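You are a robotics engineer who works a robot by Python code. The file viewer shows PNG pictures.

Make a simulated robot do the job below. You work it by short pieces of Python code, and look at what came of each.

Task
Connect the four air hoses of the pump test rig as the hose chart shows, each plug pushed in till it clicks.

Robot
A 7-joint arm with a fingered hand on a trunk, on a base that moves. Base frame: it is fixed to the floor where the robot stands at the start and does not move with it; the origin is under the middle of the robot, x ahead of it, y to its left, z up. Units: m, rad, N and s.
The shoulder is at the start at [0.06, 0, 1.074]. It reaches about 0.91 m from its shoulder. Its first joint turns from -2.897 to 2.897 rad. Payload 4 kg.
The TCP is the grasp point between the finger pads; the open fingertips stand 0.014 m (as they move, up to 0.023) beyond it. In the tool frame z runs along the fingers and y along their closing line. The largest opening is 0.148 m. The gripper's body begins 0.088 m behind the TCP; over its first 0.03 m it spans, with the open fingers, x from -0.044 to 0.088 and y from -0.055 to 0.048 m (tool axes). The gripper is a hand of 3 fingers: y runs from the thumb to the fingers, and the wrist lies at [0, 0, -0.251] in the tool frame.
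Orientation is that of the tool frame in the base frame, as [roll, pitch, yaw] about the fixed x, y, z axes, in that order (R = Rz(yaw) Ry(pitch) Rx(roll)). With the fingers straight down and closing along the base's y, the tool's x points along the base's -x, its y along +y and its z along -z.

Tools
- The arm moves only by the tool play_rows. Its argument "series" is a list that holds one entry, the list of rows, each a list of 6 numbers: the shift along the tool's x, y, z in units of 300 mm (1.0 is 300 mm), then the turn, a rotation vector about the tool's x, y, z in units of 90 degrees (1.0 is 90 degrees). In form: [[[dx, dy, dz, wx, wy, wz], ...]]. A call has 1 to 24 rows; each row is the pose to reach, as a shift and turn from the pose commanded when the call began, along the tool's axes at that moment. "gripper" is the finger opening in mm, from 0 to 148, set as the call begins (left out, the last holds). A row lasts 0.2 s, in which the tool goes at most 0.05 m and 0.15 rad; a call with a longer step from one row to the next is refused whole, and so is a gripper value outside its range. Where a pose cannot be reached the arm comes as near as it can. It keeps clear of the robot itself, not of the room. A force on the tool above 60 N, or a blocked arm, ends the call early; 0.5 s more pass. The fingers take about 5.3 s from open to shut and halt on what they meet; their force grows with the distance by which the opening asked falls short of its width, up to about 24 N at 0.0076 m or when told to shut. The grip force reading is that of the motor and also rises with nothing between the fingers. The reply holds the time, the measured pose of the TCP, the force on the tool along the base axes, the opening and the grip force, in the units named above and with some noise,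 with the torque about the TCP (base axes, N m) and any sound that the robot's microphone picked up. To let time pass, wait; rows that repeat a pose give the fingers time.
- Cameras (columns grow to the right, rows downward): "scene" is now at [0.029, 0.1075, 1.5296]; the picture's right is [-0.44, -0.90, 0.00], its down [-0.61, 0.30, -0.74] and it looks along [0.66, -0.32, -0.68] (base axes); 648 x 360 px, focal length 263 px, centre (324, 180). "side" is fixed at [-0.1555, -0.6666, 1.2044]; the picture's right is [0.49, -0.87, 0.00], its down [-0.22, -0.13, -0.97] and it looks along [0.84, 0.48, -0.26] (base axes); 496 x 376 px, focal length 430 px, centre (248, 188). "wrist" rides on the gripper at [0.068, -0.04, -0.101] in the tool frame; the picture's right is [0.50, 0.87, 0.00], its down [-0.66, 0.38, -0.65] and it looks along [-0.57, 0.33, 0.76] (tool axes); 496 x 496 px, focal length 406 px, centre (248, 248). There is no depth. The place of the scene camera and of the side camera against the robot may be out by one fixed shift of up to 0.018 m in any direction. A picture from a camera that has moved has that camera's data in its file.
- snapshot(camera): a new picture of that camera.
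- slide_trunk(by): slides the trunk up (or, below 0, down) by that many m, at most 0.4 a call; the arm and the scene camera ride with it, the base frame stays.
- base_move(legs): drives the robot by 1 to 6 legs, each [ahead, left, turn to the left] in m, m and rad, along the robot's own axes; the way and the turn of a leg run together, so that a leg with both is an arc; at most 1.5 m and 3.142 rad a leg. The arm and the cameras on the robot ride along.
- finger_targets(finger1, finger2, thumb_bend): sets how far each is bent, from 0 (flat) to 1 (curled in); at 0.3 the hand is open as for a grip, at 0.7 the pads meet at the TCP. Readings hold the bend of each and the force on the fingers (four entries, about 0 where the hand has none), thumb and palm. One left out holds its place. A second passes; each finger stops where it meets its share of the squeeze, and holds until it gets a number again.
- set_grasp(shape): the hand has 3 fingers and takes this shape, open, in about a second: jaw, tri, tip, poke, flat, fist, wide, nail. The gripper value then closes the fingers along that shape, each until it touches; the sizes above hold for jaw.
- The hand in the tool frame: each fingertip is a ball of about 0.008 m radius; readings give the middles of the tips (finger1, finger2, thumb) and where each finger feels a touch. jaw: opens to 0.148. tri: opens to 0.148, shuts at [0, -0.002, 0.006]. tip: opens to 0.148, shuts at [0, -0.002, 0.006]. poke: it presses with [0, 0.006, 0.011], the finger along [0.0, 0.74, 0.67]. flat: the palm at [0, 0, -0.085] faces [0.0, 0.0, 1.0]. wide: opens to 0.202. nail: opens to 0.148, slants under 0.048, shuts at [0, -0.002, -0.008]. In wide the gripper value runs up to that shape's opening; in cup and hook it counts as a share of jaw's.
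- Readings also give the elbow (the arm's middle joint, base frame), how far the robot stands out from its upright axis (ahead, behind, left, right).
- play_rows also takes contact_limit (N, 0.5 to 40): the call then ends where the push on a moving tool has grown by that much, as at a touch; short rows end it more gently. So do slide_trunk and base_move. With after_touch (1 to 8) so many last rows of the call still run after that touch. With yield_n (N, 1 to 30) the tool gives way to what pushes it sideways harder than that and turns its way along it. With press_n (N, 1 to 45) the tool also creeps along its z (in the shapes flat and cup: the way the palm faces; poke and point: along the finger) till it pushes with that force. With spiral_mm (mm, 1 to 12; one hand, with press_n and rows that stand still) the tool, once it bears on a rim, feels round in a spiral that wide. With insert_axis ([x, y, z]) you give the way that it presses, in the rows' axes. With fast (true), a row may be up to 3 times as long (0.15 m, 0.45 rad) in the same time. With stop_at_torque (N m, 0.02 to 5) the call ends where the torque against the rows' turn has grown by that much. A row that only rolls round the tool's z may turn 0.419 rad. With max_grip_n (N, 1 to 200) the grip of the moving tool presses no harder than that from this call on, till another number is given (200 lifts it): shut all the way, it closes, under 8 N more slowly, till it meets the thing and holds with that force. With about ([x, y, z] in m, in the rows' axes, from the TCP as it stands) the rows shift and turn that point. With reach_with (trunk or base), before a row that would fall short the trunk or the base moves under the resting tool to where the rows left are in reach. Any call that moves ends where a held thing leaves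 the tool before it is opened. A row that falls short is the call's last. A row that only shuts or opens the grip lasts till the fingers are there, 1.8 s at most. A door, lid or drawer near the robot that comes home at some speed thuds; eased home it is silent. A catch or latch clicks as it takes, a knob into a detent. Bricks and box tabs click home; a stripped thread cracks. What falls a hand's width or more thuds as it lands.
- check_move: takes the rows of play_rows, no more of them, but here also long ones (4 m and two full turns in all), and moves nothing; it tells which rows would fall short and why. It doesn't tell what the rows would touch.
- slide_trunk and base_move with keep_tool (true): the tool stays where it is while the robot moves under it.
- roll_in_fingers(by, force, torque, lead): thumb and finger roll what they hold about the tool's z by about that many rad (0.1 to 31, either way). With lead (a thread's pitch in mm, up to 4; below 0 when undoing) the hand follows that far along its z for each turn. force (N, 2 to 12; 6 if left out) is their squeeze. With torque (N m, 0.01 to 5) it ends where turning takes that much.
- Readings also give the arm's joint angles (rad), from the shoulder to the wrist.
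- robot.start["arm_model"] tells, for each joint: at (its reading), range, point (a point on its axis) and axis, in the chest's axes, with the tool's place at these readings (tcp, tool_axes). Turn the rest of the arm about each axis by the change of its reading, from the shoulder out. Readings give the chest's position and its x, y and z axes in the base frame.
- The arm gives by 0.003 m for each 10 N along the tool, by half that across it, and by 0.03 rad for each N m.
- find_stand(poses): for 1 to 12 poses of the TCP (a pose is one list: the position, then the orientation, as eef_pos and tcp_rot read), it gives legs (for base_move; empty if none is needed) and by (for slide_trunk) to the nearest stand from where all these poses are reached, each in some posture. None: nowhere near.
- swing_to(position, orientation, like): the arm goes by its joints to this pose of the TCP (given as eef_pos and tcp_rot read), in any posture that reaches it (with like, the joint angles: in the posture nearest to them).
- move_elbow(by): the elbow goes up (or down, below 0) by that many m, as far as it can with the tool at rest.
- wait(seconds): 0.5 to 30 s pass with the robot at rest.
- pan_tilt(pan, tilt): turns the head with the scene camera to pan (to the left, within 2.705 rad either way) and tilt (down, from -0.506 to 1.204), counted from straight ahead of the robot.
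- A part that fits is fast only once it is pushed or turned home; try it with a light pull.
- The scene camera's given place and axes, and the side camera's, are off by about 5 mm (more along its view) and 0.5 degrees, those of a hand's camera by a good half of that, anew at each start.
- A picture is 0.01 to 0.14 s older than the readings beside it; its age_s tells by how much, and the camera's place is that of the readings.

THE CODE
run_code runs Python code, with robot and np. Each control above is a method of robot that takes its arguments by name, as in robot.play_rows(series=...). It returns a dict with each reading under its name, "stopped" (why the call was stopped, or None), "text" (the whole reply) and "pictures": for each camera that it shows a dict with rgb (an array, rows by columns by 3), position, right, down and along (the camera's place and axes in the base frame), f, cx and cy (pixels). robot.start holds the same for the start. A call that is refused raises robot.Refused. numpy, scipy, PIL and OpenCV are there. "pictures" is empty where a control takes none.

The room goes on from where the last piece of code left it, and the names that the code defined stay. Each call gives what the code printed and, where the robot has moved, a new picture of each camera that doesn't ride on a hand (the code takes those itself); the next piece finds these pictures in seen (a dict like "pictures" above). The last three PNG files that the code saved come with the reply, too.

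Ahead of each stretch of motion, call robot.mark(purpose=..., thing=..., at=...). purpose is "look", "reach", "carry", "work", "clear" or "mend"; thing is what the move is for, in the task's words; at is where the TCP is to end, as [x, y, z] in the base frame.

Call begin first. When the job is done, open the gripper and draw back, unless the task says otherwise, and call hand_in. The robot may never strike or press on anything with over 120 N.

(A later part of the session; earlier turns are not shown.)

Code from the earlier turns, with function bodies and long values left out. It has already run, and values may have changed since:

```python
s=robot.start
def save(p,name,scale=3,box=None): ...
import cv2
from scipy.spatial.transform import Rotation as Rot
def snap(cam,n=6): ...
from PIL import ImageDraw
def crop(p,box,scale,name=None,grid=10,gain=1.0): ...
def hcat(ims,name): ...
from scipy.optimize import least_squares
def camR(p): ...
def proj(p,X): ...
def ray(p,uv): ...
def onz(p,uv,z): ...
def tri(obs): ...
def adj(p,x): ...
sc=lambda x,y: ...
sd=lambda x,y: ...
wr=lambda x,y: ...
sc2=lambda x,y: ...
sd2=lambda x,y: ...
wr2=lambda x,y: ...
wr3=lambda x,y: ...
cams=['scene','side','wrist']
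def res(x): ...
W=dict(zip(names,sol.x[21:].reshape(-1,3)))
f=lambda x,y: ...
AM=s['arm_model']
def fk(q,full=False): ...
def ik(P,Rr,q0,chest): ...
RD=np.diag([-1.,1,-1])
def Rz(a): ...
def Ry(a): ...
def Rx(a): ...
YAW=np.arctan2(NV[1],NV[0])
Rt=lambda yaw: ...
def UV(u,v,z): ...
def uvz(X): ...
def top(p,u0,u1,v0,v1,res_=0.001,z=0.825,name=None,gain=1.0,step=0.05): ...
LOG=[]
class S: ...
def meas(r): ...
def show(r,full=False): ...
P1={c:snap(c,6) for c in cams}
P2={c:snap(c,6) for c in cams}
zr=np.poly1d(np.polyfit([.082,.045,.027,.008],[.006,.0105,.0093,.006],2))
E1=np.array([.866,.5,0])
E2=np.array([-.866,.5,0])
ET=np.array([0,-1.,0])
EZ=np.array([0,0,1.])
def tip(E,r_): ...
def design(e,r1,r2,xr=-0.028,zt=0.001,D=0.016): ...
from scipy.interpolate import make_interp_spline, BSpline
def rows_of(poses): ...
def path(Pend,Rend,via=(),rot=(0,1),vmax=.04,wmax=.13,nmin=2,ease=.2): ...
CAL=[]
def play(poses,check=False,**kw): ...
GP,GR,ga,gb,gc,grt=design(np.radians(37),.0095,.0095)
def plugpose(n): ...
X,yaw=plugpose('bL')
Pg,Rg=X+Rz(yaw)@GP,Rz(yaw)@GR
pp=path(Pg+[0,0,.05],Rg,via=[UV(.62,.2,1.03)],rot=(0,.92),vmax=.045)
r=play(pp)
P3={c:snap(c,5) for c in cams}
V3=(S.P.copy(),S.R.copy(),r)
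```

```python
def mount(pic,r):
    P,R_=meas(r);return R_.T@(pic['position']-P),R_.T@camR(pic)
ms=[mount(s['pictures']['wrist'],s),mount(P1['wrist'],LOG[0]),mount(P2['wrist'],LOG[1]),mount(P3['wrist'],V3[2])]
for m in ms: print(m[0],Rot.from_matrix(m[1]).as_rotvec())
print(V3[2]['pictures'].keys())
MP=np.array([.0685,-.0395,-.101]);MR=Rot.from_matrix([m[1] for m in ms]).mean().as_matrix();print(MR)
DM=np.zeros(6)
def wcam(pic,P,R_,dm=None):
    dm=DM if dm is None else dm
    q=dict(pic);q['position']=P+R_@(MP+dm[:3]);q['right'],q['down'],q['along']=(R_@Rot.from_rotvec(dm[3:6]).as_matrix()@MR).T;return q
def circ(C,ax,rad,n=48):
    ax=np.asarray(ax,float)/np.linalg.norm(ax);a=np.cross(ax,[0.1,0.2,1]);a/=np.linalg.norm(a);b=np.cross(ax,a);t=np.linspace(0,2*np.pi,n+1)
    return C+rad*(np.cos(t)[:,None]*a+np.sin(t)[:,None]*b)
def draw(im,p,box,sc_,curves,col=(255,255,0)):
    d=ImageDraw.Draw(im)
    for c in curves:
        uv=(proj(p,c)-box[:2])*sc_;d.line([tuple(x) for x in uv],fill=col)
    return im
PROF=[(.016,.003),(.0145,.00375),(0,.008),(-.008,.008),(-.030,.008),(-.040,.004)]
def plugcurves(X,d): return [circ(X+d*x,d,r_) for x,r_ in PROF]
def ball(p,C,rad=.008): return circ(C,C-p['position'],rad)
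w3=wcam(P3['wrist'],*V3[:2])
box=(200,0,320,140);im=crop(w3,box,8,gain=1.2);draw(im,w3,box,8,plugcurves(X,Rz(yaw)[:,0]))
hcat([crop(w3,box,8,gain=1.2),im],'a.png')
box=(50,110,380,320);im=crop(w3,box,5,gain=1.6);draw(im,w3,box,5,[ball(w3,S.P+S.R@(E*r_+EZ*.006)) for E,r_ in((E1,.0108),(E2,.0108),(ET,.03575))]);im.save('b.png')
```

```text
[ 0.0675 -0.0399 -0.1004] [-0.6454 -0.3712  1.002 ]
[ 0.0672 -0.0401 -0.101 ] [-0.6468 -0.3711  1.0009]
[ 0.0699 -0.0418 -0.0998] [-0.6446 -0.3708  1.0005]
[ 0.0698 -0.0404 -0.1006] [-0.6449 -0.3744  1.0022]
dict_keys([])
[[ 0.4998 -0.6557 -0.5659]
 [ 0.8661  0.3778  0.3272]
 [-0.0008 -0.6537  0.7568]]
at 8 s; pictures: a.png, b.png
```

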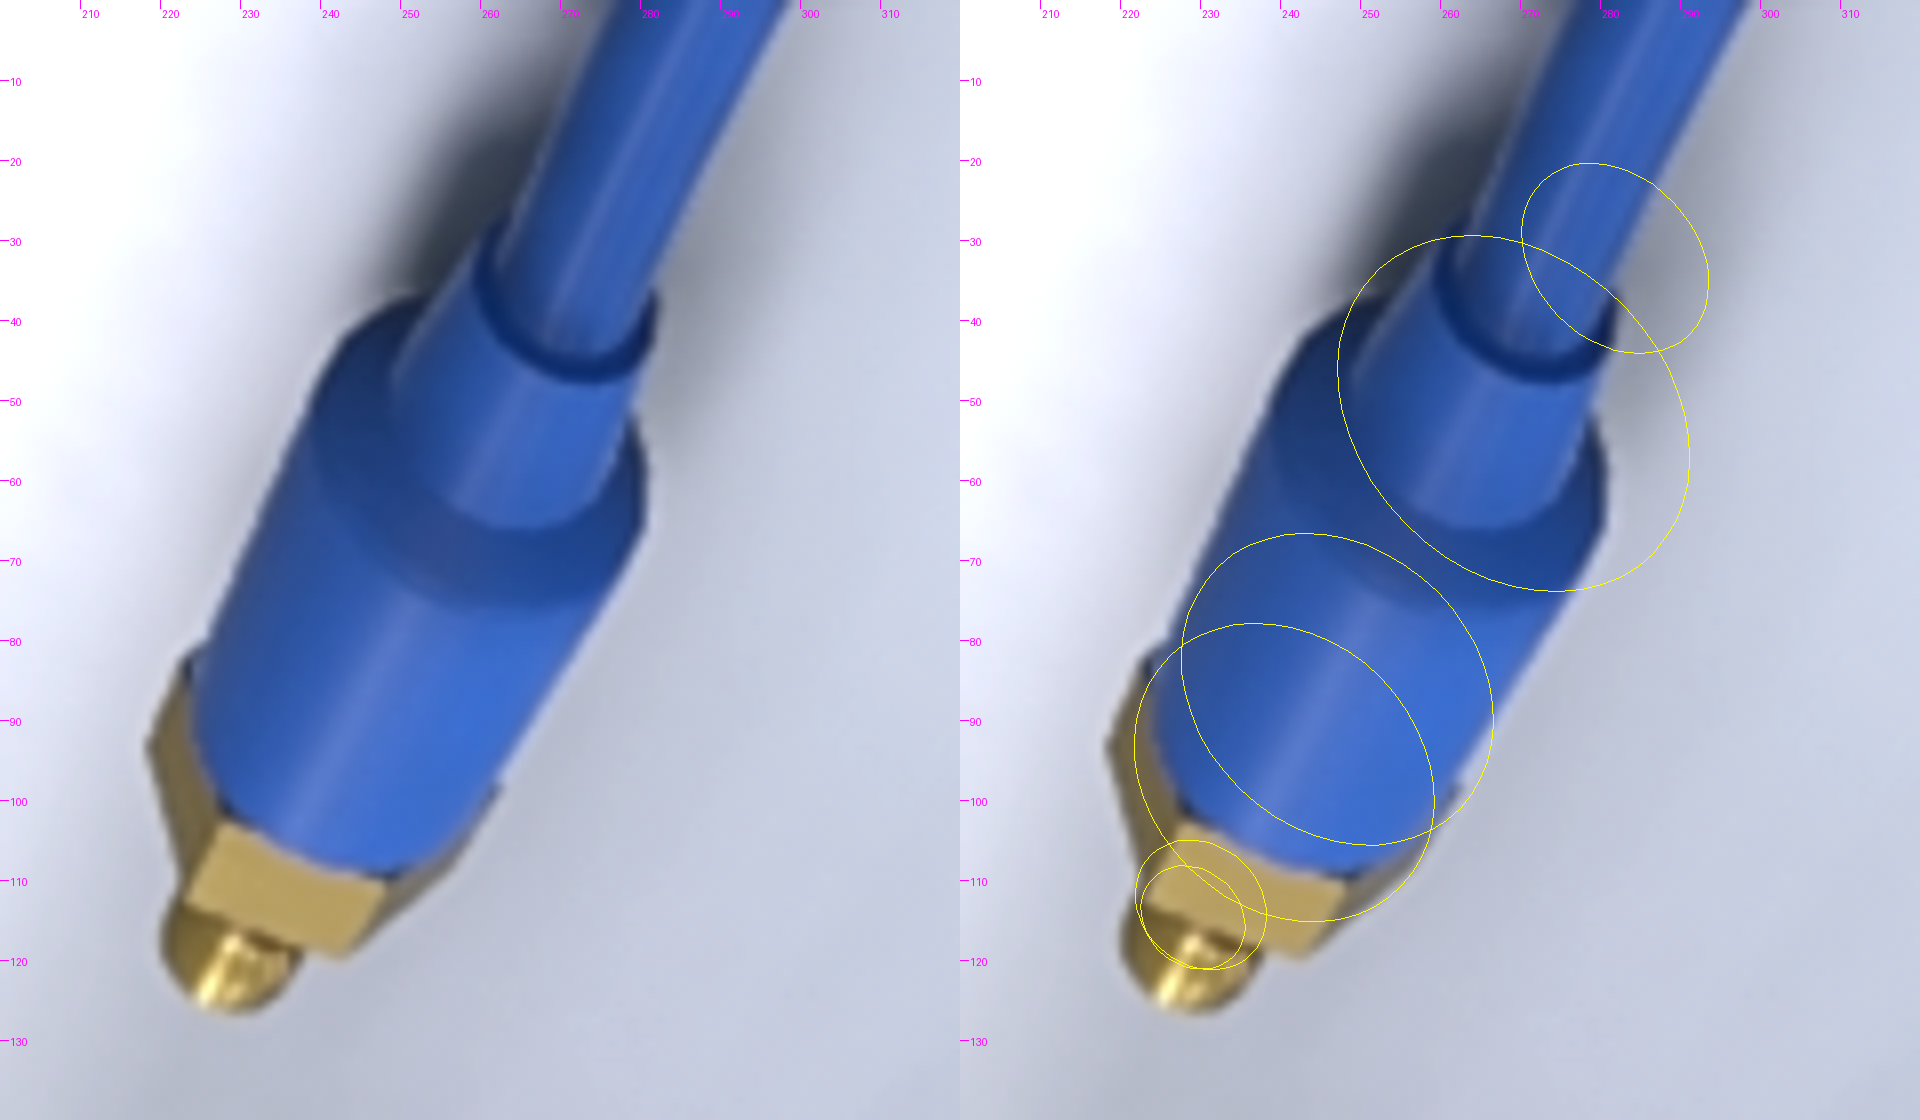

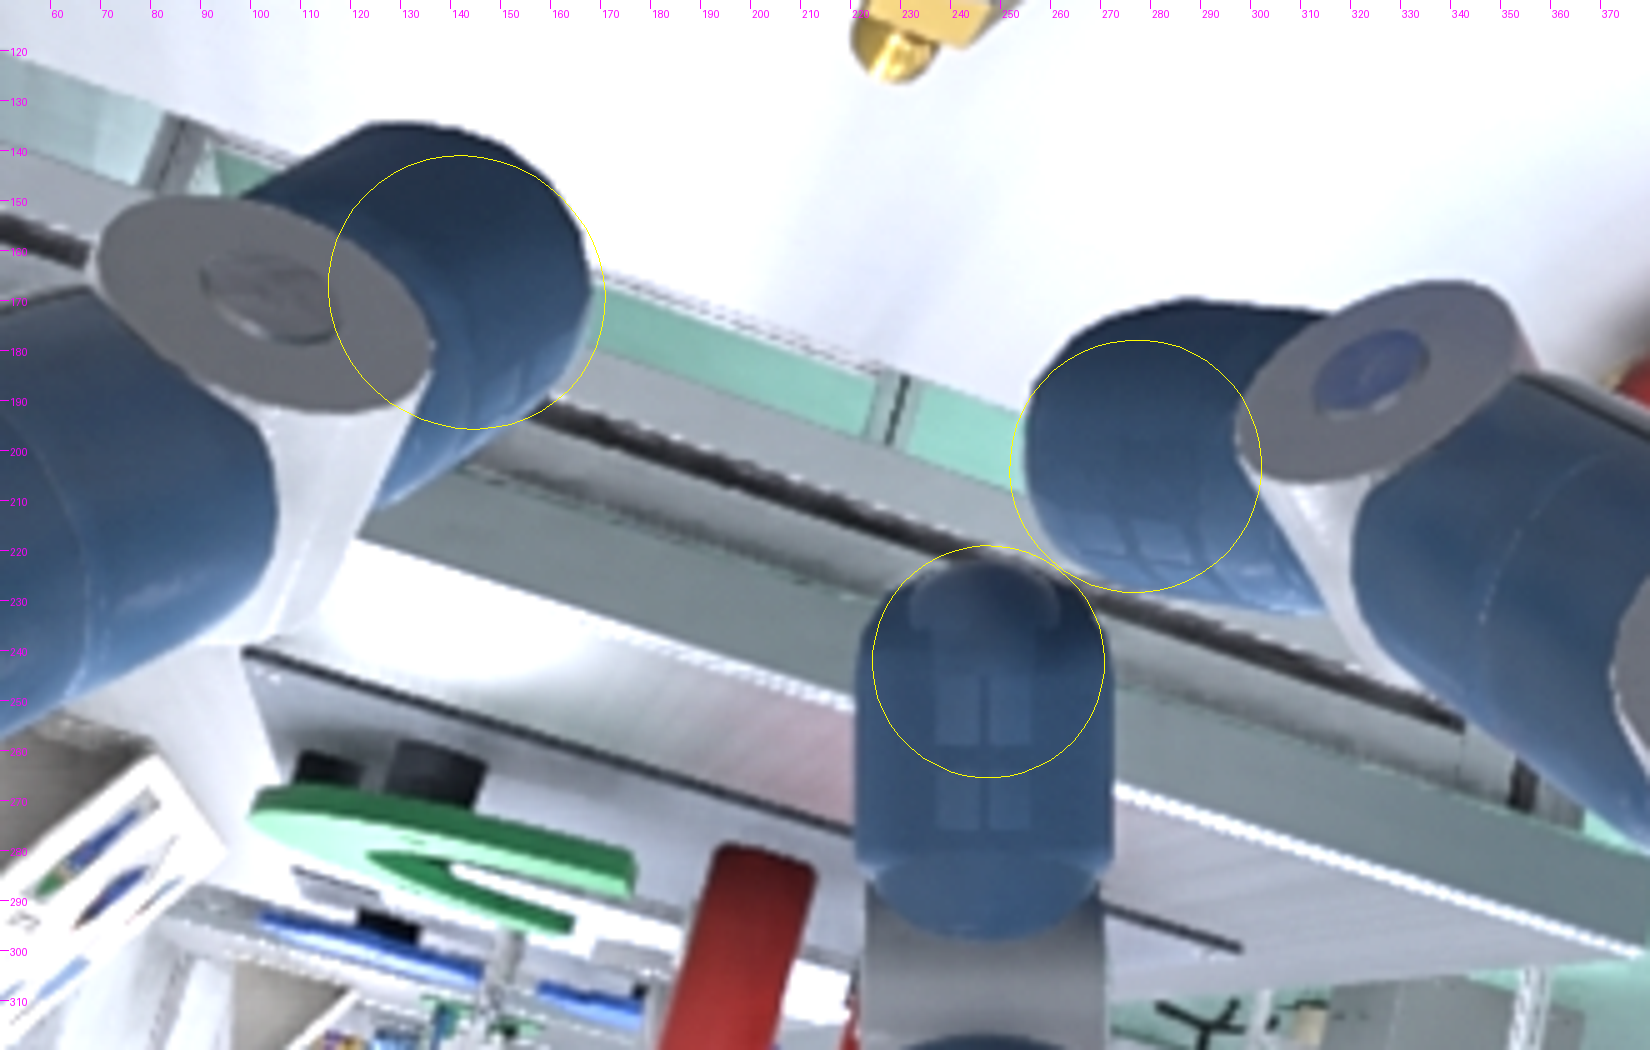

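```python
def dirv(yaw,pit): return np.array([np.cos(yaw)*np.cos(pit),np.sin(yaw)*np.cos(pit),np.sin(pit)])
def d_circ(p,uv,C,d,rad):
    c=proj(p,circ(C,d,rad,360));return cv2.pointPolygonTest(c.astype(np.float32)*8,(float(uv[0])*8,float(uv[1])*8),True)/8
def d_circ(p,uv,C,d,rad):
    def g(uv):
        ry=ray(p,uv);Y=p['position']+ry*((C-p['position'])@d)/(ry@d);return np.linalg.norm(Y-C)-rad
    uv=np.array(uv,float);g0=g(uv);return g0/np.hypot(g(uv+[.01,0])-g0,g(uv+[0,.01])-g0)*.01
def d_sil(p,uv,C,d,rad):
    ry=ray(p,uv);n=np.cross(ry,d);n/=np.linalg.norm(n);return (abs((C-p['position'])@n)-rad)*p['f']/((C-p['position'])@p['along'])
m=lambda L:[(200+x/8,y/8) for x,y in L]
sil=m([(306,408),(256,522),(210,630),(630,565),(560,672),(502,765)])
rim=m([(400,296),(355,325),(322,372),(638,430),(647,480),(643,525),(400,572),(500,610),(570,603)])
fro=m([(191,715),(203,775),(235,820),(300,862),(370,876),(430,858),(475,812)])
rel=m([(474,275),(495,335),(540,372),(590,382),(640,358),(657,310)])
rel0=m([(392,385),(440,490),(530,528),(600,490)])
nip=m([(162,940),(178,985),(232,1014),(280,995),(300,962)])
hf=m([(147,745),(185,903),(342,960),(455,868)]);hr=m([(185,660),(222,822),(388,881),(500,790)])
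def hexpts(X,d,x,rh,ro,ks):
    l=np.cross(EZ,d);l/=np.linalg.norm(l);up=np.cross(d,l)
    return np.array([X+d*x+rh*(np.cos(ro+k*np.pi/3)*-l+np.sin(ro+k*np.pi/3)*up) for k in ks])
def rr(x):
    Xp=np.r_[x[:2],.828];d=dirv(x[2],x[3]);rs,xh,xs,x0,r0,x1,r1,xn,rn,rh,ro=x[4:]
    return np.r_[[d_sil(w3,u,Xp-.02*d,d,rs) for u in sil],[d_circ(w3,u,Xp+xs*d,d,rs) for u in rim],[d_circ(w3,u,Xp+xh*d,d,rs) for u in fro],
      [d_circ(w3,u,Xp+x0*d,d,r0) for u in rel0],[d_circ(w3,u,Xp+x1*d,d,r1) for u in rel],[d_circ(w3,u,Xp+xn*d,d,rn) for u in nip],
      (proj(w3,hexpts(Xp,d,0,rh,ro,range(4)))-hf).ravel(),(proj(w3,hexpts(Xp,d,xh,rh,ro,range(4)))-hr).ravel(),x[3]*wp]
for wp in(0,1000):
    so=least_squares(rr,np.r_[X[:2],yaw,0,.008,-.008,-.029,-.03,.005,-.04,.004,.015,.004,.009,0],x_scale=.001)
    print(so.cost,uvz(np.r_[so.x[:2],.828]),np.degrees(so.x[2]-YAW),np.degrees(so.x[3]),so.x[4:]*1000)
```

```text
2.398041975368451 [0.6577 0.4159 0.828 ] 89.66518818316334 0.7083456373962472 [  7.6585  -7.5285 -29.5226 -31.8342   5.0239 -39.58     3.9026  14.6872   3.9917   8.4389   9.4298]
2.4590743437394806 [0.6577 0.4159 0.828 ] 89.78964038875594 0.0005615436608585924 [  7.6217  -7.6623 -29.9559 -32.338    5.011  -40.1203   3.8758  15.0026   3.9926   8.42     8.7428]
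at 8 s; pictures: none, as the robot has not moved
```

```python
GP,GR,ga,gb,gc,grt=design(np.radians(36),.0095,.0095,xr=-.0285)
X=np.r_[so.x[:2],.828];yaw=so.x[2]
Pg,Rg=X+Rz(yaw)@GP,Rz(yaw)@GR
print([uvz(Pg+Rg@t) for t in S.r['fingertips']])
robot.mark(purpose='reach',thing='blue hose, left plug',at=Pg.tolist())
r=play(path(Pg+[0,0,.005],Rg,via=[Pg+[0,0,.03]],rot=(0,.6),vmax=.015))
pw=snap('wrist',3);w4=wcam(pw,S.P,S.R)
box=(130,110,330,300);im=crop(w4,box,5,gain=1.2);draw(im,w4,box,5,plugcurves(X,Rz(yaw)[:,0]));hcat([crop(w4,box,5,gain=1.2),im],'a.png')
```

```text
[array([0.6412, 0.386 , 0.8269]), array([0.6434, 0.402 , 0.8381]), array([0.6836, 0.391 , 0.8304])]
t 9.7 uvz [0.6482 0.3892 0.8429] F(uvz) [-0.  -0.6  0.5] M [-0.01, 0.01, 0.01] stopped None ["joints allow a turn about the tool's z of: [6.109, -0.873]"]
   w 0.0282 gf 0.1 bend [0.68, 0.68, 0.55] ff [0.0, 0.1, 0.1, 0.0, 0.1, 0.1] tips [[0.0102, 0.0058, 0.0064], [-0.0095, 0.0054, 0.0067], [0.0002, -0.0359, 0.0063]] q [-0.089, 1.089, 0.377, 1.148, 0.363, 0.66, -2.824]
   err mm [ 0.3 -0.8  0.2] deg [0.16 0.1  0.05]
at 10 s; pictures: scene, side, a.png
```

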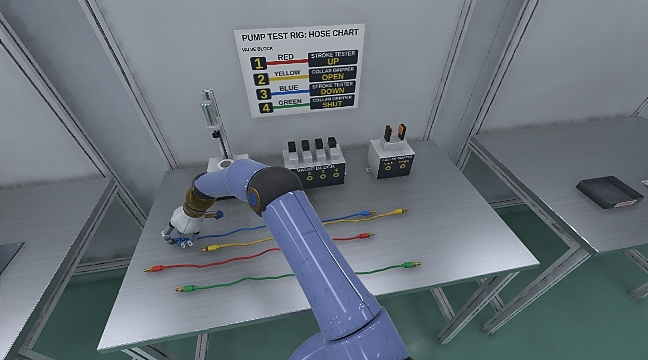

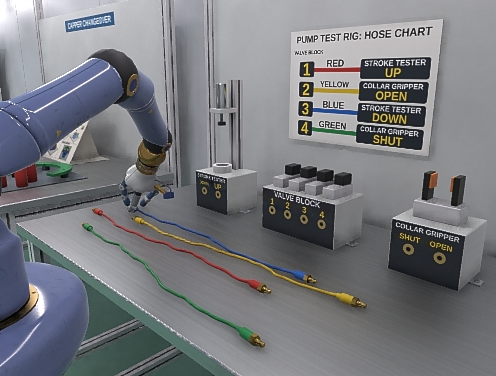

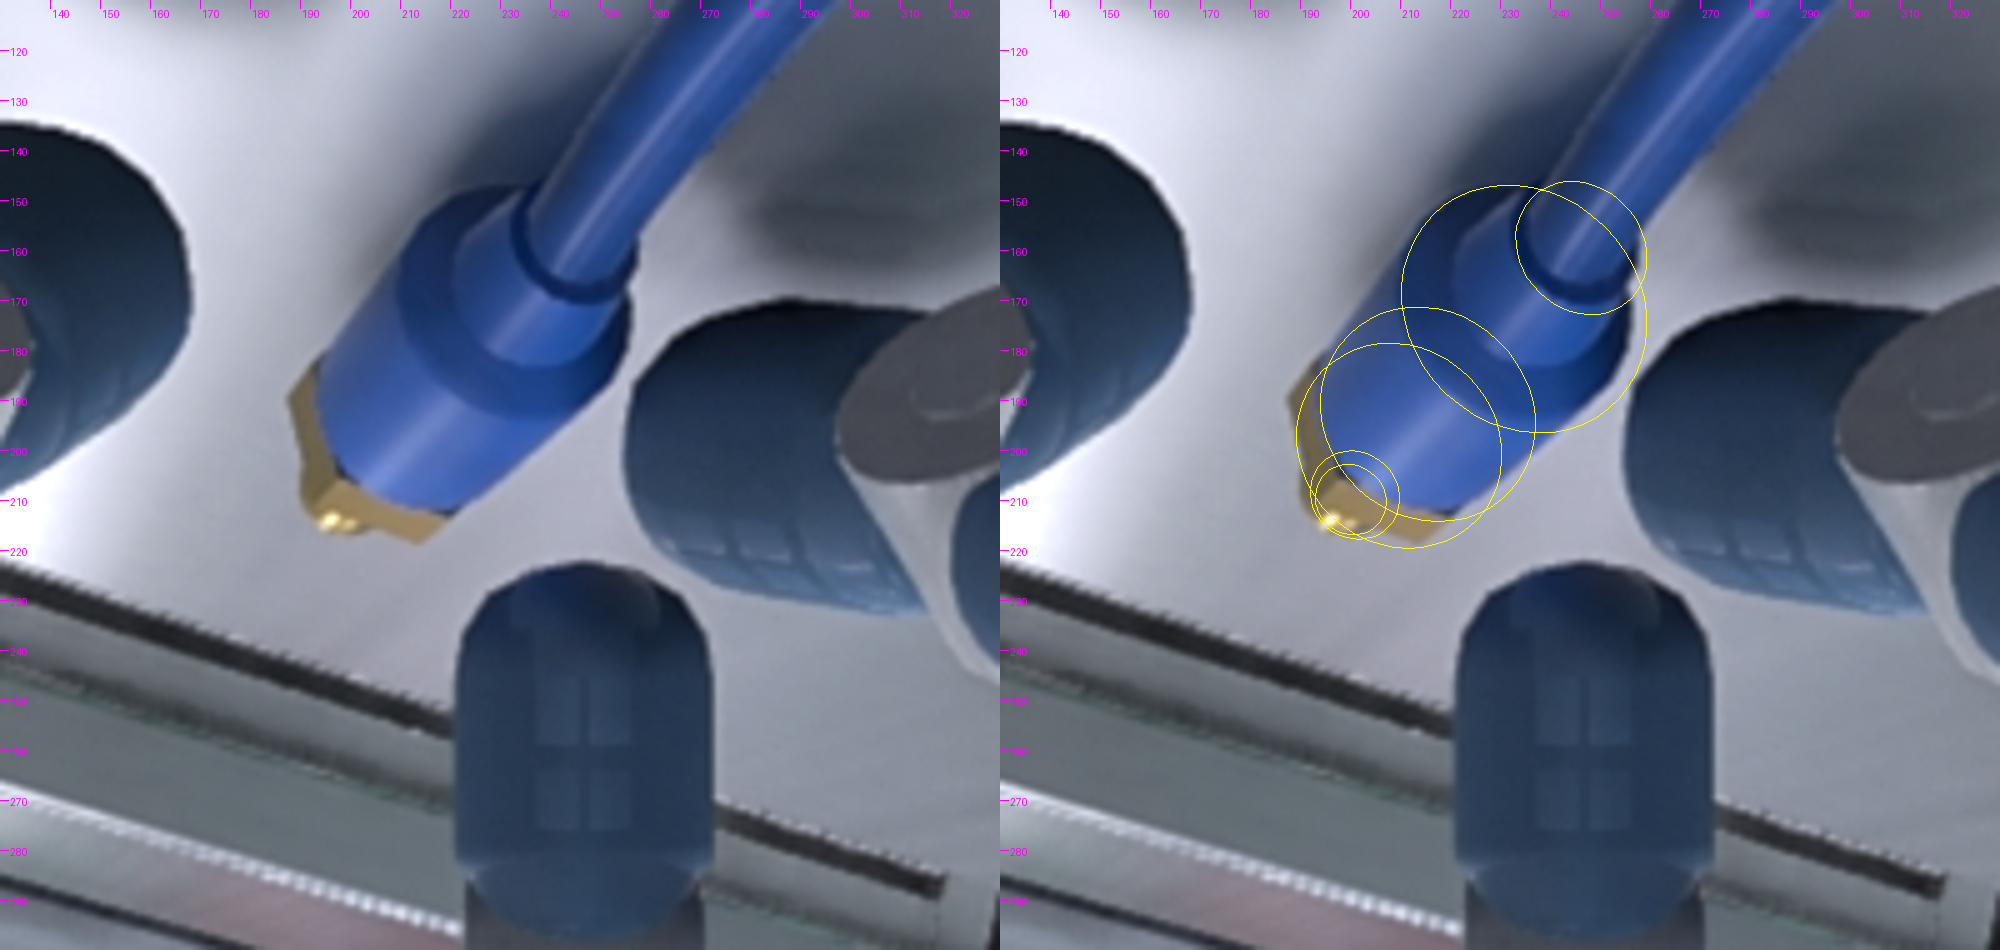

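```python
from scipy.ndimage import map_coordinates,gaussian_filter
RS,XH,XS,X0_,R0_,X1,R1,XN,RN,RH=.00765,-.0077,-.030,-.0323,.0050,-.040,.0039,.0150,.0040,.0084
def inside(Y,mg=.00015):
    x=Y[...,0];rho=np.hypot(Y[...,1],Y[...,2]);an=np.arctan2(Y[...,2],Y[...,1])
    rad=np.where(x>XN,-1,np.where(x>0,RN*.9,np.where(x>XH,RH*.866/np.cos(an%(np.pi/3)-np.pi/6),np.interp(x,[-.1,X1-1e-5,X1,X0_,XS],[.008,.0031,R1,R0_,RS]))))
    return rho<rad-mg
def samples(Cc):
    """edge points and their tangents in the plug's frame; Cc is the camera there"""
    pts=[];tan=[];wt=[]
    def ring(x,r_,n,w):
        for t in np.linspace(0,2*np.pi,n,endpoint=False): pts.append([x,r_*np.cos(t),r_*np.sin(t)]);tan.append([0,-np.sin(t),np.cos(t)]);wt.append(w)
    ring(XS,RS,48,1);ring(XH-.0001,RS,48,1);ring(X1,R1,28,1);ring(XN,RN,32,1)
    a0=np.arctan2(Cc[2],Cc[1]);da=np.arccos(min(1,RS/np.hypot(Cc[1],Cc[2])))
    for t in(a0+da,a0-da):
        for x in np.linspace(XS+.001,XH-.002,14): pts.append([x,RS*np.cos(t),RS*np.sin(t)]);tan.append([1,0,0]);wt.append(1)
    for k in range(6):
        A=np.array([0,RH*np.cos(k*np.pi/3),RH*np.sin(k*np.pi/3)]);B=np.array([0,RH*np.cos((k+1)*np.pi/3),RH*np.sin((k+1)*np.pi/3)])
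        for f_ in np.linspace(.12,.88,7): pts.append(A+(B-A)*f_);tan.append((B-A)/RH);wt.append(1)
    pts=np.array(pts);tan=np.array(tan,float);dv=Cc-pts;dv/=np.linalg.norm(dv,axis=1)[:,None]
    Y=pts[:,None]+dv[:,None]*np.linspace(.0007,.08,160)[None,:,None]
    ok=~inside(Y).any(1);return pts[ok],tan[ok]
def fingermask(tips):
    q=wcam(pw,np.zeros(3),np.eye(3));M=np.zeros((496,496),np.uint8)
    for t,E in zip(tips,(E1,E2,ET)):
        if E is E2: continue
        t=np.array(t);r_=t@E;D=E*(r_*.82+.018)+EZ*-.009
        for f_ in np.linspace(0,1,6): cv2.fillConvexPoly(M,proj(q,ball(q,t+(D-t)*f_,.0084+.0015*f_)).astype(np.int32),1)
    return M
def Rplug(yaw,pit,ro): return Rz(yaw)@Ry(-pit)@Rx(ro)
def fitplug(views,X,yaw,pit=0,ro=0,zprior=None,pitprior=None,rng=(8,6,4,3,2,2,1.5,1.5),masks=None,verbose=True):
    x=np.r_[X,yaw,pit,ro];ims=[np.sqrt(gaussian_filter(v['rgbf'],(.5,.5,0))+4) for v in views]
    for g in rng:
        obs=[];score=0
        for i,(v,I) in enumerate(zip(views,ims)):
            Rp=Rplug(*x[3:]);pts,tan=samples(Rp.T@(v['position']-x[:3]))
            uv=proj(v,x[:3]+pts@Rp.T);tg=proj(v,x[:3]+(pts+tan*1e-4)@Rp.T)-uv;tg/=np.linalg.norm(tg,axis=1)[:,None];nn=np.c_[tg[:,1],-tg[:,0]]
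            ok=(uv>3).all(1)&(uv[:,0]<I.shape[1]-3)&(uv[:,1]<I.shape[0]-3)
            if masks and masks[i] is not None: ok&=masks[i][np.clip(uv[:,1].astype(int),0,495),np.clip(uv[:,0].astype(int),0,495)]==0
            pts,uv,nn=pts[ok],uv[ok],nn[ok]
            ts=np.arange(-g-.5,g+.51,.125);Q=uv[:,None]+nn[:,None]*ts[None,:,None]-.5
            pr=np.stack([map_coordinates(I[...,c],[Q[...,1],Q[...,0]],order=3,mode='nearest') for c in range(3)],-1)
            gr=np.linalg.norm(pr[:,8:]-pr[:,:-8],axis=-1);tm=ts[4:-4]
            j=(gr*np.exp(-.5*(tm/(1.5*g))**2)).argmax(1);mag=gr[np.arange(len(j)),j]
            w=np.minimum(mag/1.5,1)*((j>0)&(j<len(tm)-1))
            score+=(w*np.exp(-.5*(tm[j]/.5)**2)).sum()/len(w)
            obs.append((v,pts,uv+nn*tm[j][:,None],nn,w))
        def rr(x):
            Rp=Rplug(*x[3:]);o=[((proj(v,x[:3]+pts@Rp.T)-t)*nn).sum(1)*w for v,pts,t,nn,w in obs]
            if zprior is not None:o.append(np.ones(30)*(x[2]-zprior)/.001)
            if pitprior is not None:o.append(np.ones(10)*(x[4]-pitprior)/.1)
            return np.concatenate(o)
        so=least_squares(rr,x,x_scale=[.001]*3+[.03]*3,loss='cauchy',f_scale=max(.35,g/5));x=so.x
    if verbose: print('plug',uvz(x[:3]),'yaw',np.degrees(x[3]-YAW).round(2),'pitch',np.degrees(x[4]).round(2),'roll',np.degrees(x[5]).round(1),'score',round(score/len(views),2))
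    fitplug.score=score/len(views)
    return x
def showfit(v,x,name=None,half=70,sc_=6,extra=()):
    c=proj(v,x[:3]-.015*dirv(*x[3:5])).astype(int);box=(c[0]-half,c[1]-half,c[0]+half,c[1]+half)
    im=crop(v,box,sc_,gain=1.2);Rp=Rplug(*x[3:]);pts,_=samples(Rp.T@(v['position']-x[:3]));d=ImageDraw.Draw(im)
    for u in (proj(v,x[:3]+pts@Rp.T)-box[:2])*sc_: d.ellipse([u[0]-1,u[1]-1,u[0]+1,u[1]+1],fill=(0,255,255))
    draw(im,v,np.array(box),sc_,extra,(255,0,255))
    if name: im.save(name)
    return im
xa=fitplug([w3],X+[.002,-.002,0],yaw+.04);xb=fitplug([w4],X,yaw);xc=fitplug([w3,w4],X,yaw)
hcat([showfit(w3,xc),showfit(w4,xc)],'a.png')
```

```text
plug [0.6576 0.4167 0.8276] yaw 89.7 pitch 0.31 roll -0.6 score 0.72
plug [0.6583 0.4167 0.8274] yaw 89.53 pitch -0.1 roll -1.3 score 0.76
plug [0.6576 0.4185 0.8266] yaw 89.79 pitch 0.33 roll 0.5 score 0.53
at 10 s; pictures: a.png
```

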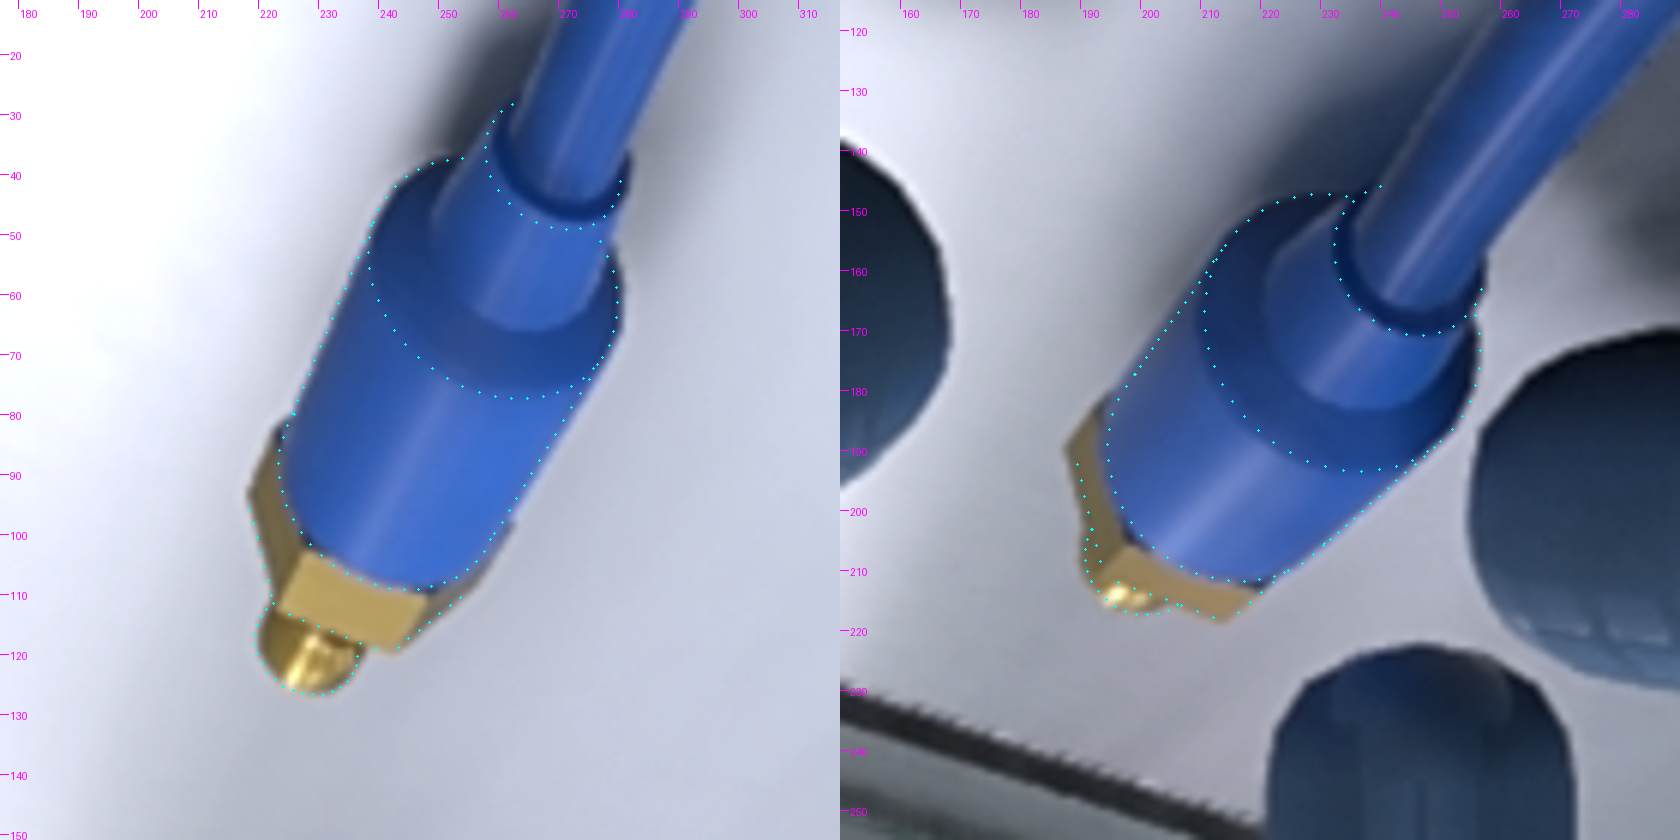

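```python
X=xb[:3].copy();yaw=xb[3]
Pg=X+Rz(yaw)@GP
def line(Pend,n,Rend=None):
    Rend=S.R if Rend is None else Rend;rv=Rot.from_matrix(Rend@S.R.T).as_rotvec()
    return [(S.P+(Pend-S.P)*(i+1)/n,Rot.from_rotvec(rv*(i+1)/n).as_matrix()@S.R) for i in range(n)]
prev=(S.P.copy(),S.R.copy(),S.r)
r=play(line(Pg+[0,0,-.001],6),contact_limit=2.5)
def fkw(r):
    P,R_=fk(r['joint angles']);return P+np.array([.0616,-.1072,r['chest position'][2]]),R_
print([(uvz(fkw(c[2])[0]-c[0])*1000,c[2]['chest position'],c[2]['trunk travel left (down, up)']) for c in CAL],uvz(fkw(r)[0]-fkw(prev[2])[0]+prev[0]))
```

```text
t 11.8 uvz [0.6471 0.3911 0.8393] F(uvz) [0.  2.2 5.1] M [0.02, 0.02, 0.0] stopped stopped in row 6: the force on the tool changed by as much as was asked; the commanded pose now lies on the row's line, as far along as the tool got ['touch: [[0.0172, 0.0038, 0.0101], -, -]', "joints allow a turn about the tool's z of: [6.109, -0.873]", "stopped in row 6: the force on the tool changed by as much as was asked; the commanded pose now lies on the row's line, as far along as the tool got"]
   w 0.0275 gf 2.7 bend [0.68, 0.68, 0.55] ff [5.0, 0.1, 0.0, 0.0, 0.0, 0.0] tips [[0.0098, 0.0058, 0.006], [-0.0095, 0.0054, 0.0067], [0.0002, -0.0359, 0.0063]] q [-0.091, 1.101, 0.379, 1.138, 0.36, 0.658, -2.826]
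   err mm [-1.3  0.2  3.2] deg [0.16 0.1  0.05]
[(array([ 0.1086, -1.0146, -0.0355]), [0.0611, -0.1055, 1.0725], [-0.509, 0.081]), (array([ 0.84  , -2.1927,  1.2888]), [0.0616, -0.1059, 1.0743], [-0.509, 0.081])] [0.6484 0.3917 0.8387]
at 12 s; pictures: scene, side
```

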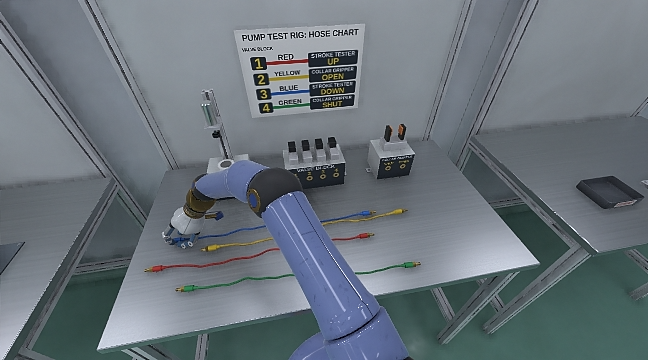

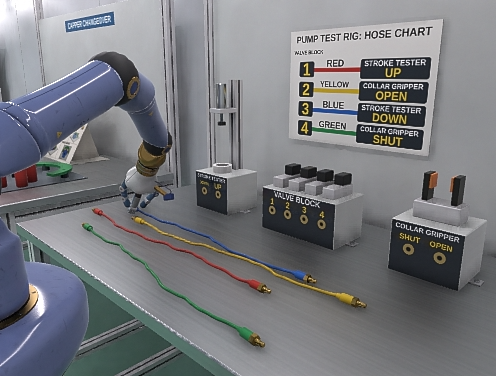

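```python
f_=(prev[0][2]-.8383)/(prev[0][2]-S.P[2]);S.P=prev[0]+(S.P-prev[0])*f_
w5=wcam(snap('wrist',3),S.P,S.R);x5=fitplug([w5],X,yaw,masks=[fingermask(S.r['fingertips'])])
r=robot.finger_targets(finger1=0.697,finger2=0.697,thumb_bend=0.635);show(r)
w6=wcam(snap('wrist',3),S.P,S.R);x6=fitplug([w6],X,yaw,masks=[fingermask(S.r['fingertips'])])
hcat([showfit(w5,x5),showfit(w6,x6)],'a.png')
```

```text
plug [0.6584 0.4159 0.8279] yaw 89.53 pitch -0.11 roll 1.8 score 0.74
t 13.1 uvz [0.6493 0.3894 0.8375] F(uvz) [-0.2  0.6  1.8] M [0.04, 0.0, -0.02] stopped None ['mean force: [-0.24, 0.42, 3.18]', 'touch: [[0.0127, 0.0009, 0.0075], [-0.0082, 0.0004, 0.0139], [0.0017, -0.0148, 0.007]]']
   w 0.0127 gf 5.0 bend [0.69, 0.69, 0.63] ff [5.3, 1.2, 0.0, 0.1, 4.4, 0.0] tips [[0.0085, 0.0061, 0.005], [-0.0089, 0.0058, 0.0063], [-0.0008, -0.0189, 0.0046]] q [-0.091, 1.103, 0.379, 1.138, 0.36, 0.656, -2.827]
   err mm [ 1.  -1.2 -0.8] deg [0.16 0.1  0.05]
plug [0.6552 0.4154 0.829 ] yaw 91.64 pitch -0.6 roll -1.3 score 0.62
at 13 s; pictures: scene, side, a.png
```

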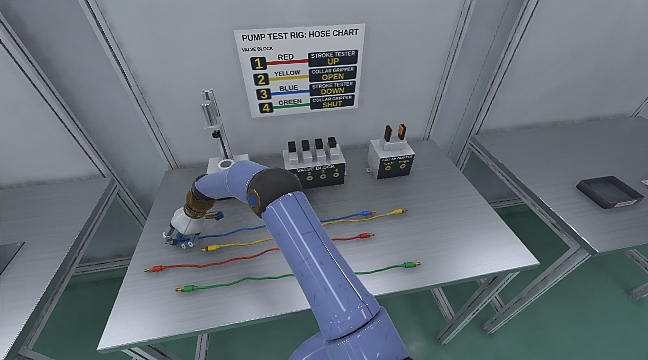

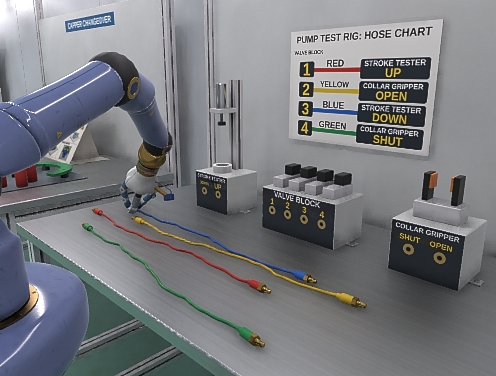

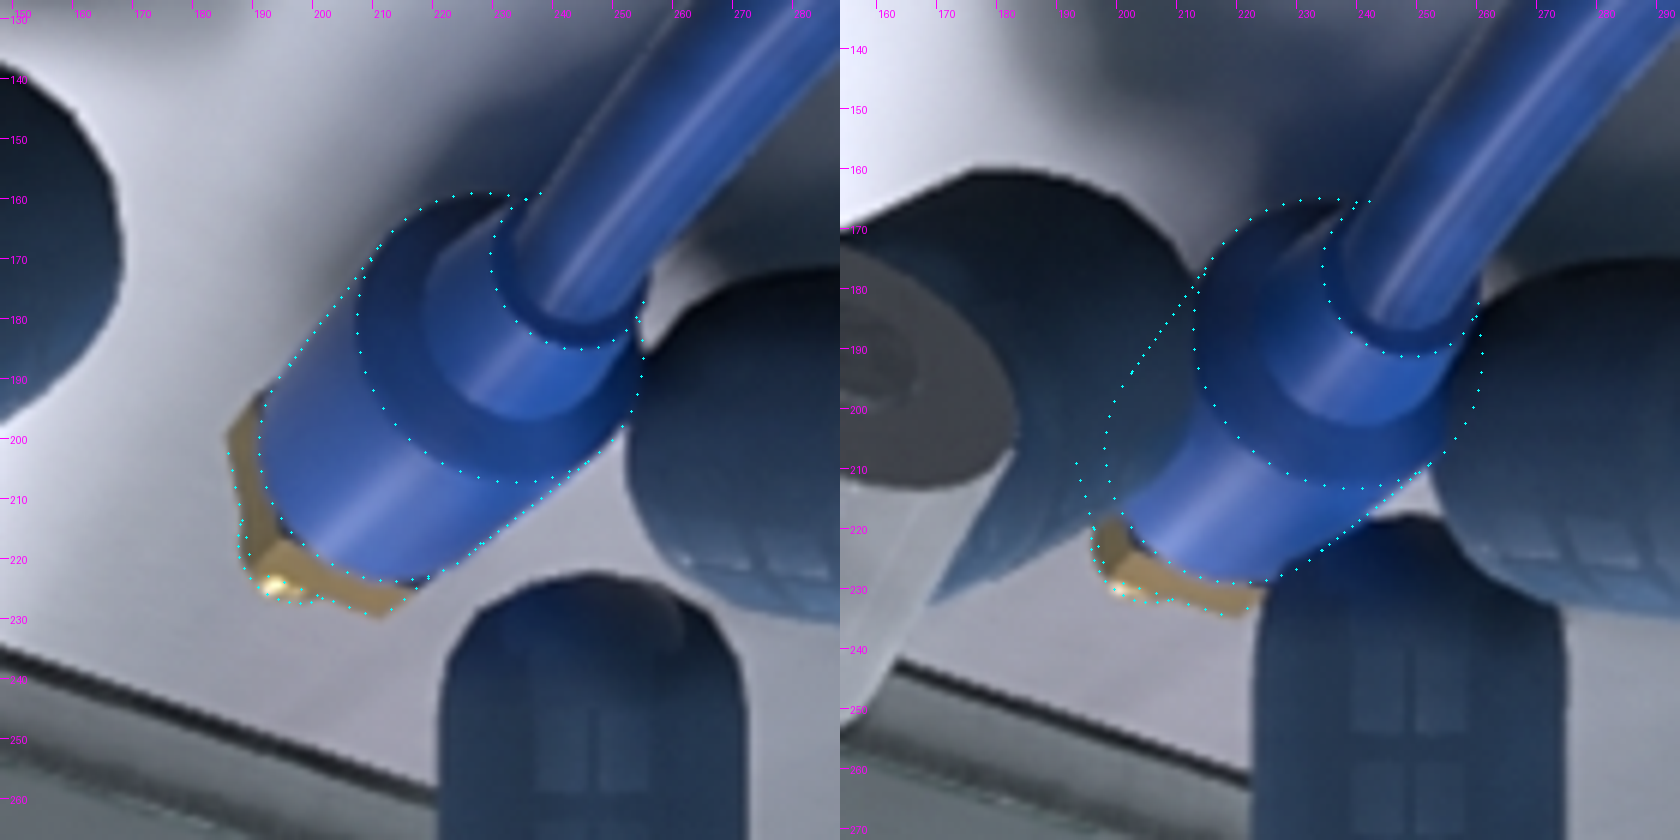

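```python
def inplug(x,r=None):
    r=r or S.r;Rp=Rplug(x[3],x[4],0)
    for n,t in zip(('f1','f2','th'),r['fingertips']):
        Y=Rp.T@(S.P+S.R@t-x[:3])*1000;print('  ',n,Y.round(1),'rho',np.hypot(Y[1],Y[2]).round(1),'elev',np.degrees(np.arctan2(Y[2],abs(Y[1]))).round(0))
inplug(x6);inplug(x5,LOG[-2]);print(S.r['text']);print({k:v for k,v in S.r.items() if k not in('text','pictures')})
```

```text
f1 [-27.8  14.6   0.4] rho 14.6 elev 1.0
   f2 [-13.2  12.3   9.6] rho 15.6 elev 38.0
   th [-23.1 -11.3   4.8] rho 12.2 elev 23.0
   f1 [-29.4  16.6   0.1] rho 16.6 elev 0.0
   f2 [-13.4  14.5  10.8] rho 18.1 elev 37.0
   th [-24.1 -25.8   3.1] rho 26.0 elev 7.0
time: 13.1
eef_pos: [0.7289, 0.2046, 0.8375]
tcp_rot: [3.069, 0.626, -1.95]
force: [0.0, 0.6, 1.8]
mean force: [-0.24, 0.42, 3.18]
moment: [0.04, 0.0, -0.02]
grip_width: 0.0127
grip_force: 5.0
shape: fingers
bend: [0.69, 0.69, 0.63]
finger forces: [5.3, 1.2, 0.0, 0.1, 4.4, 0.0]
fingertips: [[0.0085, 0.0061, 0.005], [-0.0089, 0.0058, 0.0063], [-0.0008, -0.0189, 0.0046]]
touch: [[0.0127, 0.0009, 0.0075], [-0.0082, 0.0004, 0.0139], [0.0017, -0.0148, 0.007]]
joint angles: [-0.091, 1.103, 0.379, 1.138, 0.36, 0.656, -2.827]
elbow: [0.4356, -0.0657, 1.1951]
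trunk travel left (down, up): [-0.509, 0.081]
robot x, y, heading: [0.061, -0.1029, 0.0]
stands out: [0.726, 0.342, 0.339, 0.316]
chest position: [0.0615, -0.1059, 1.0742]
chest axes: [[1.0, 0.0001, 0.0], [-0.0001, 1.0, -0.0001], [0.0, 0.0001, 1.0]]
head pan, tilt: [-0.454, 0.744]
{'stopped': None, 'time': 13.1, 'eef_pos': [0.7289, 0.2046, 0.8375], 'tcp_rot': [3.069, 0.626, -1.95], 'force': [0.0, 0.6, 1.8], 'mean force': [-0.24, 0.42, 3.18], 'moment': [0.04, 0.0, -0.02], 'grip_width': 0.0127, 'grip_force': 5.0, 'shape': 'fingers', 'bend': [0.69, 0.69, 0.63], 'finger forces': [5.3, 1.2, 0.0, 0.1, 4.4, 0.0], 'fingertips': [[0.0085, 0.0061, 0.005], [-0.0089, 0.0058, 0.0063], [-0.0008, -0.0189, 0.0046]], 'touch': [[0.0127, 0.0009, 0.0075], [-0.0082, 0.0004, 0.0139], [0.0017, -0.0148, 0.007]], 'joint angles': [-0.091, 1.103, 0.379, 1.138, 0.36, 0.656, -2.827], 'elbow': [0.4356, -0.0657, 1.1951], 'trunk travel left (down, up)': [-0.509, 0.081], 'robot x, y, heading': [0.061, -0.1029, 0.0], 'stands out': [0.726, 0.342, 0.339, 0.316], 'chest position': [0.0615, -0.1059, 1.0742], 'chest axes': [[1.0, 0.0001, 0.0], [-0.0001, 1.0, -0.0001], [0.0, 0.0001, 1.0]], 'head pan, tilt': [-0.454, 0.744]}
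at 13 s; pictures: none, as the robot has not moved
```

```python
r=robot.finger_targets(thumb_bend=0.69);show(r)
w7=wcam(snap('wrist',3),S.P,S.R);x7=fitplug([w7],x6[:3],*x6[3:],masks=[fingermask(S.r['fingertips'])]);inplug(x7)
hcat([showfit(w6,x6),showfit(w7,x7)],'a.png')
```

```text
t 14.0 uvz [0.6495 0.3902 0.8385] F(uvz) [ 0.1 -1.   5.6] M [0.01, -0.03, -0.05] stopped None ['mean force: [0.14, -1.01, 4.76]', 'touch: [[0.008, -0.0009, 0.007], [-0.009, 0.0005, 0.016], [0.0023, -0.016, 0.0108]]']
   w 0.0115 gf 8.6 bend [0.69, 0.69, 0.67] ff [5.2, 2.8, 0.0, 0.1, 8.5, 0.0] tips [[0.0075, 0.0038, 0.0062], [-0.0081, 0.005, 0.0069], [-0.0002, -0.021, 0.0092]] q [-0.089, 1.1, 0.38, 1.143, 0.36, 0.654, -2.829]
   err mm [ 1.2 -0.4  0.2] deg [0.2  0.01 0.04]
plug [0.6604 0.3971 0.8318] yaw 88.22 pitch -8.08 roll -17.2 score 0.38
   f1 [-8.7 16.4 -4. ] rho 16.9 elev -14.0
   f2 [ 3.1 16.6  6.4] rho 17.8 elev 21.0
   th [-1.8 -8.8 -2.4] rho 9.1 elev -15.0
at 14 s; pictures: scene, side, a.png
```

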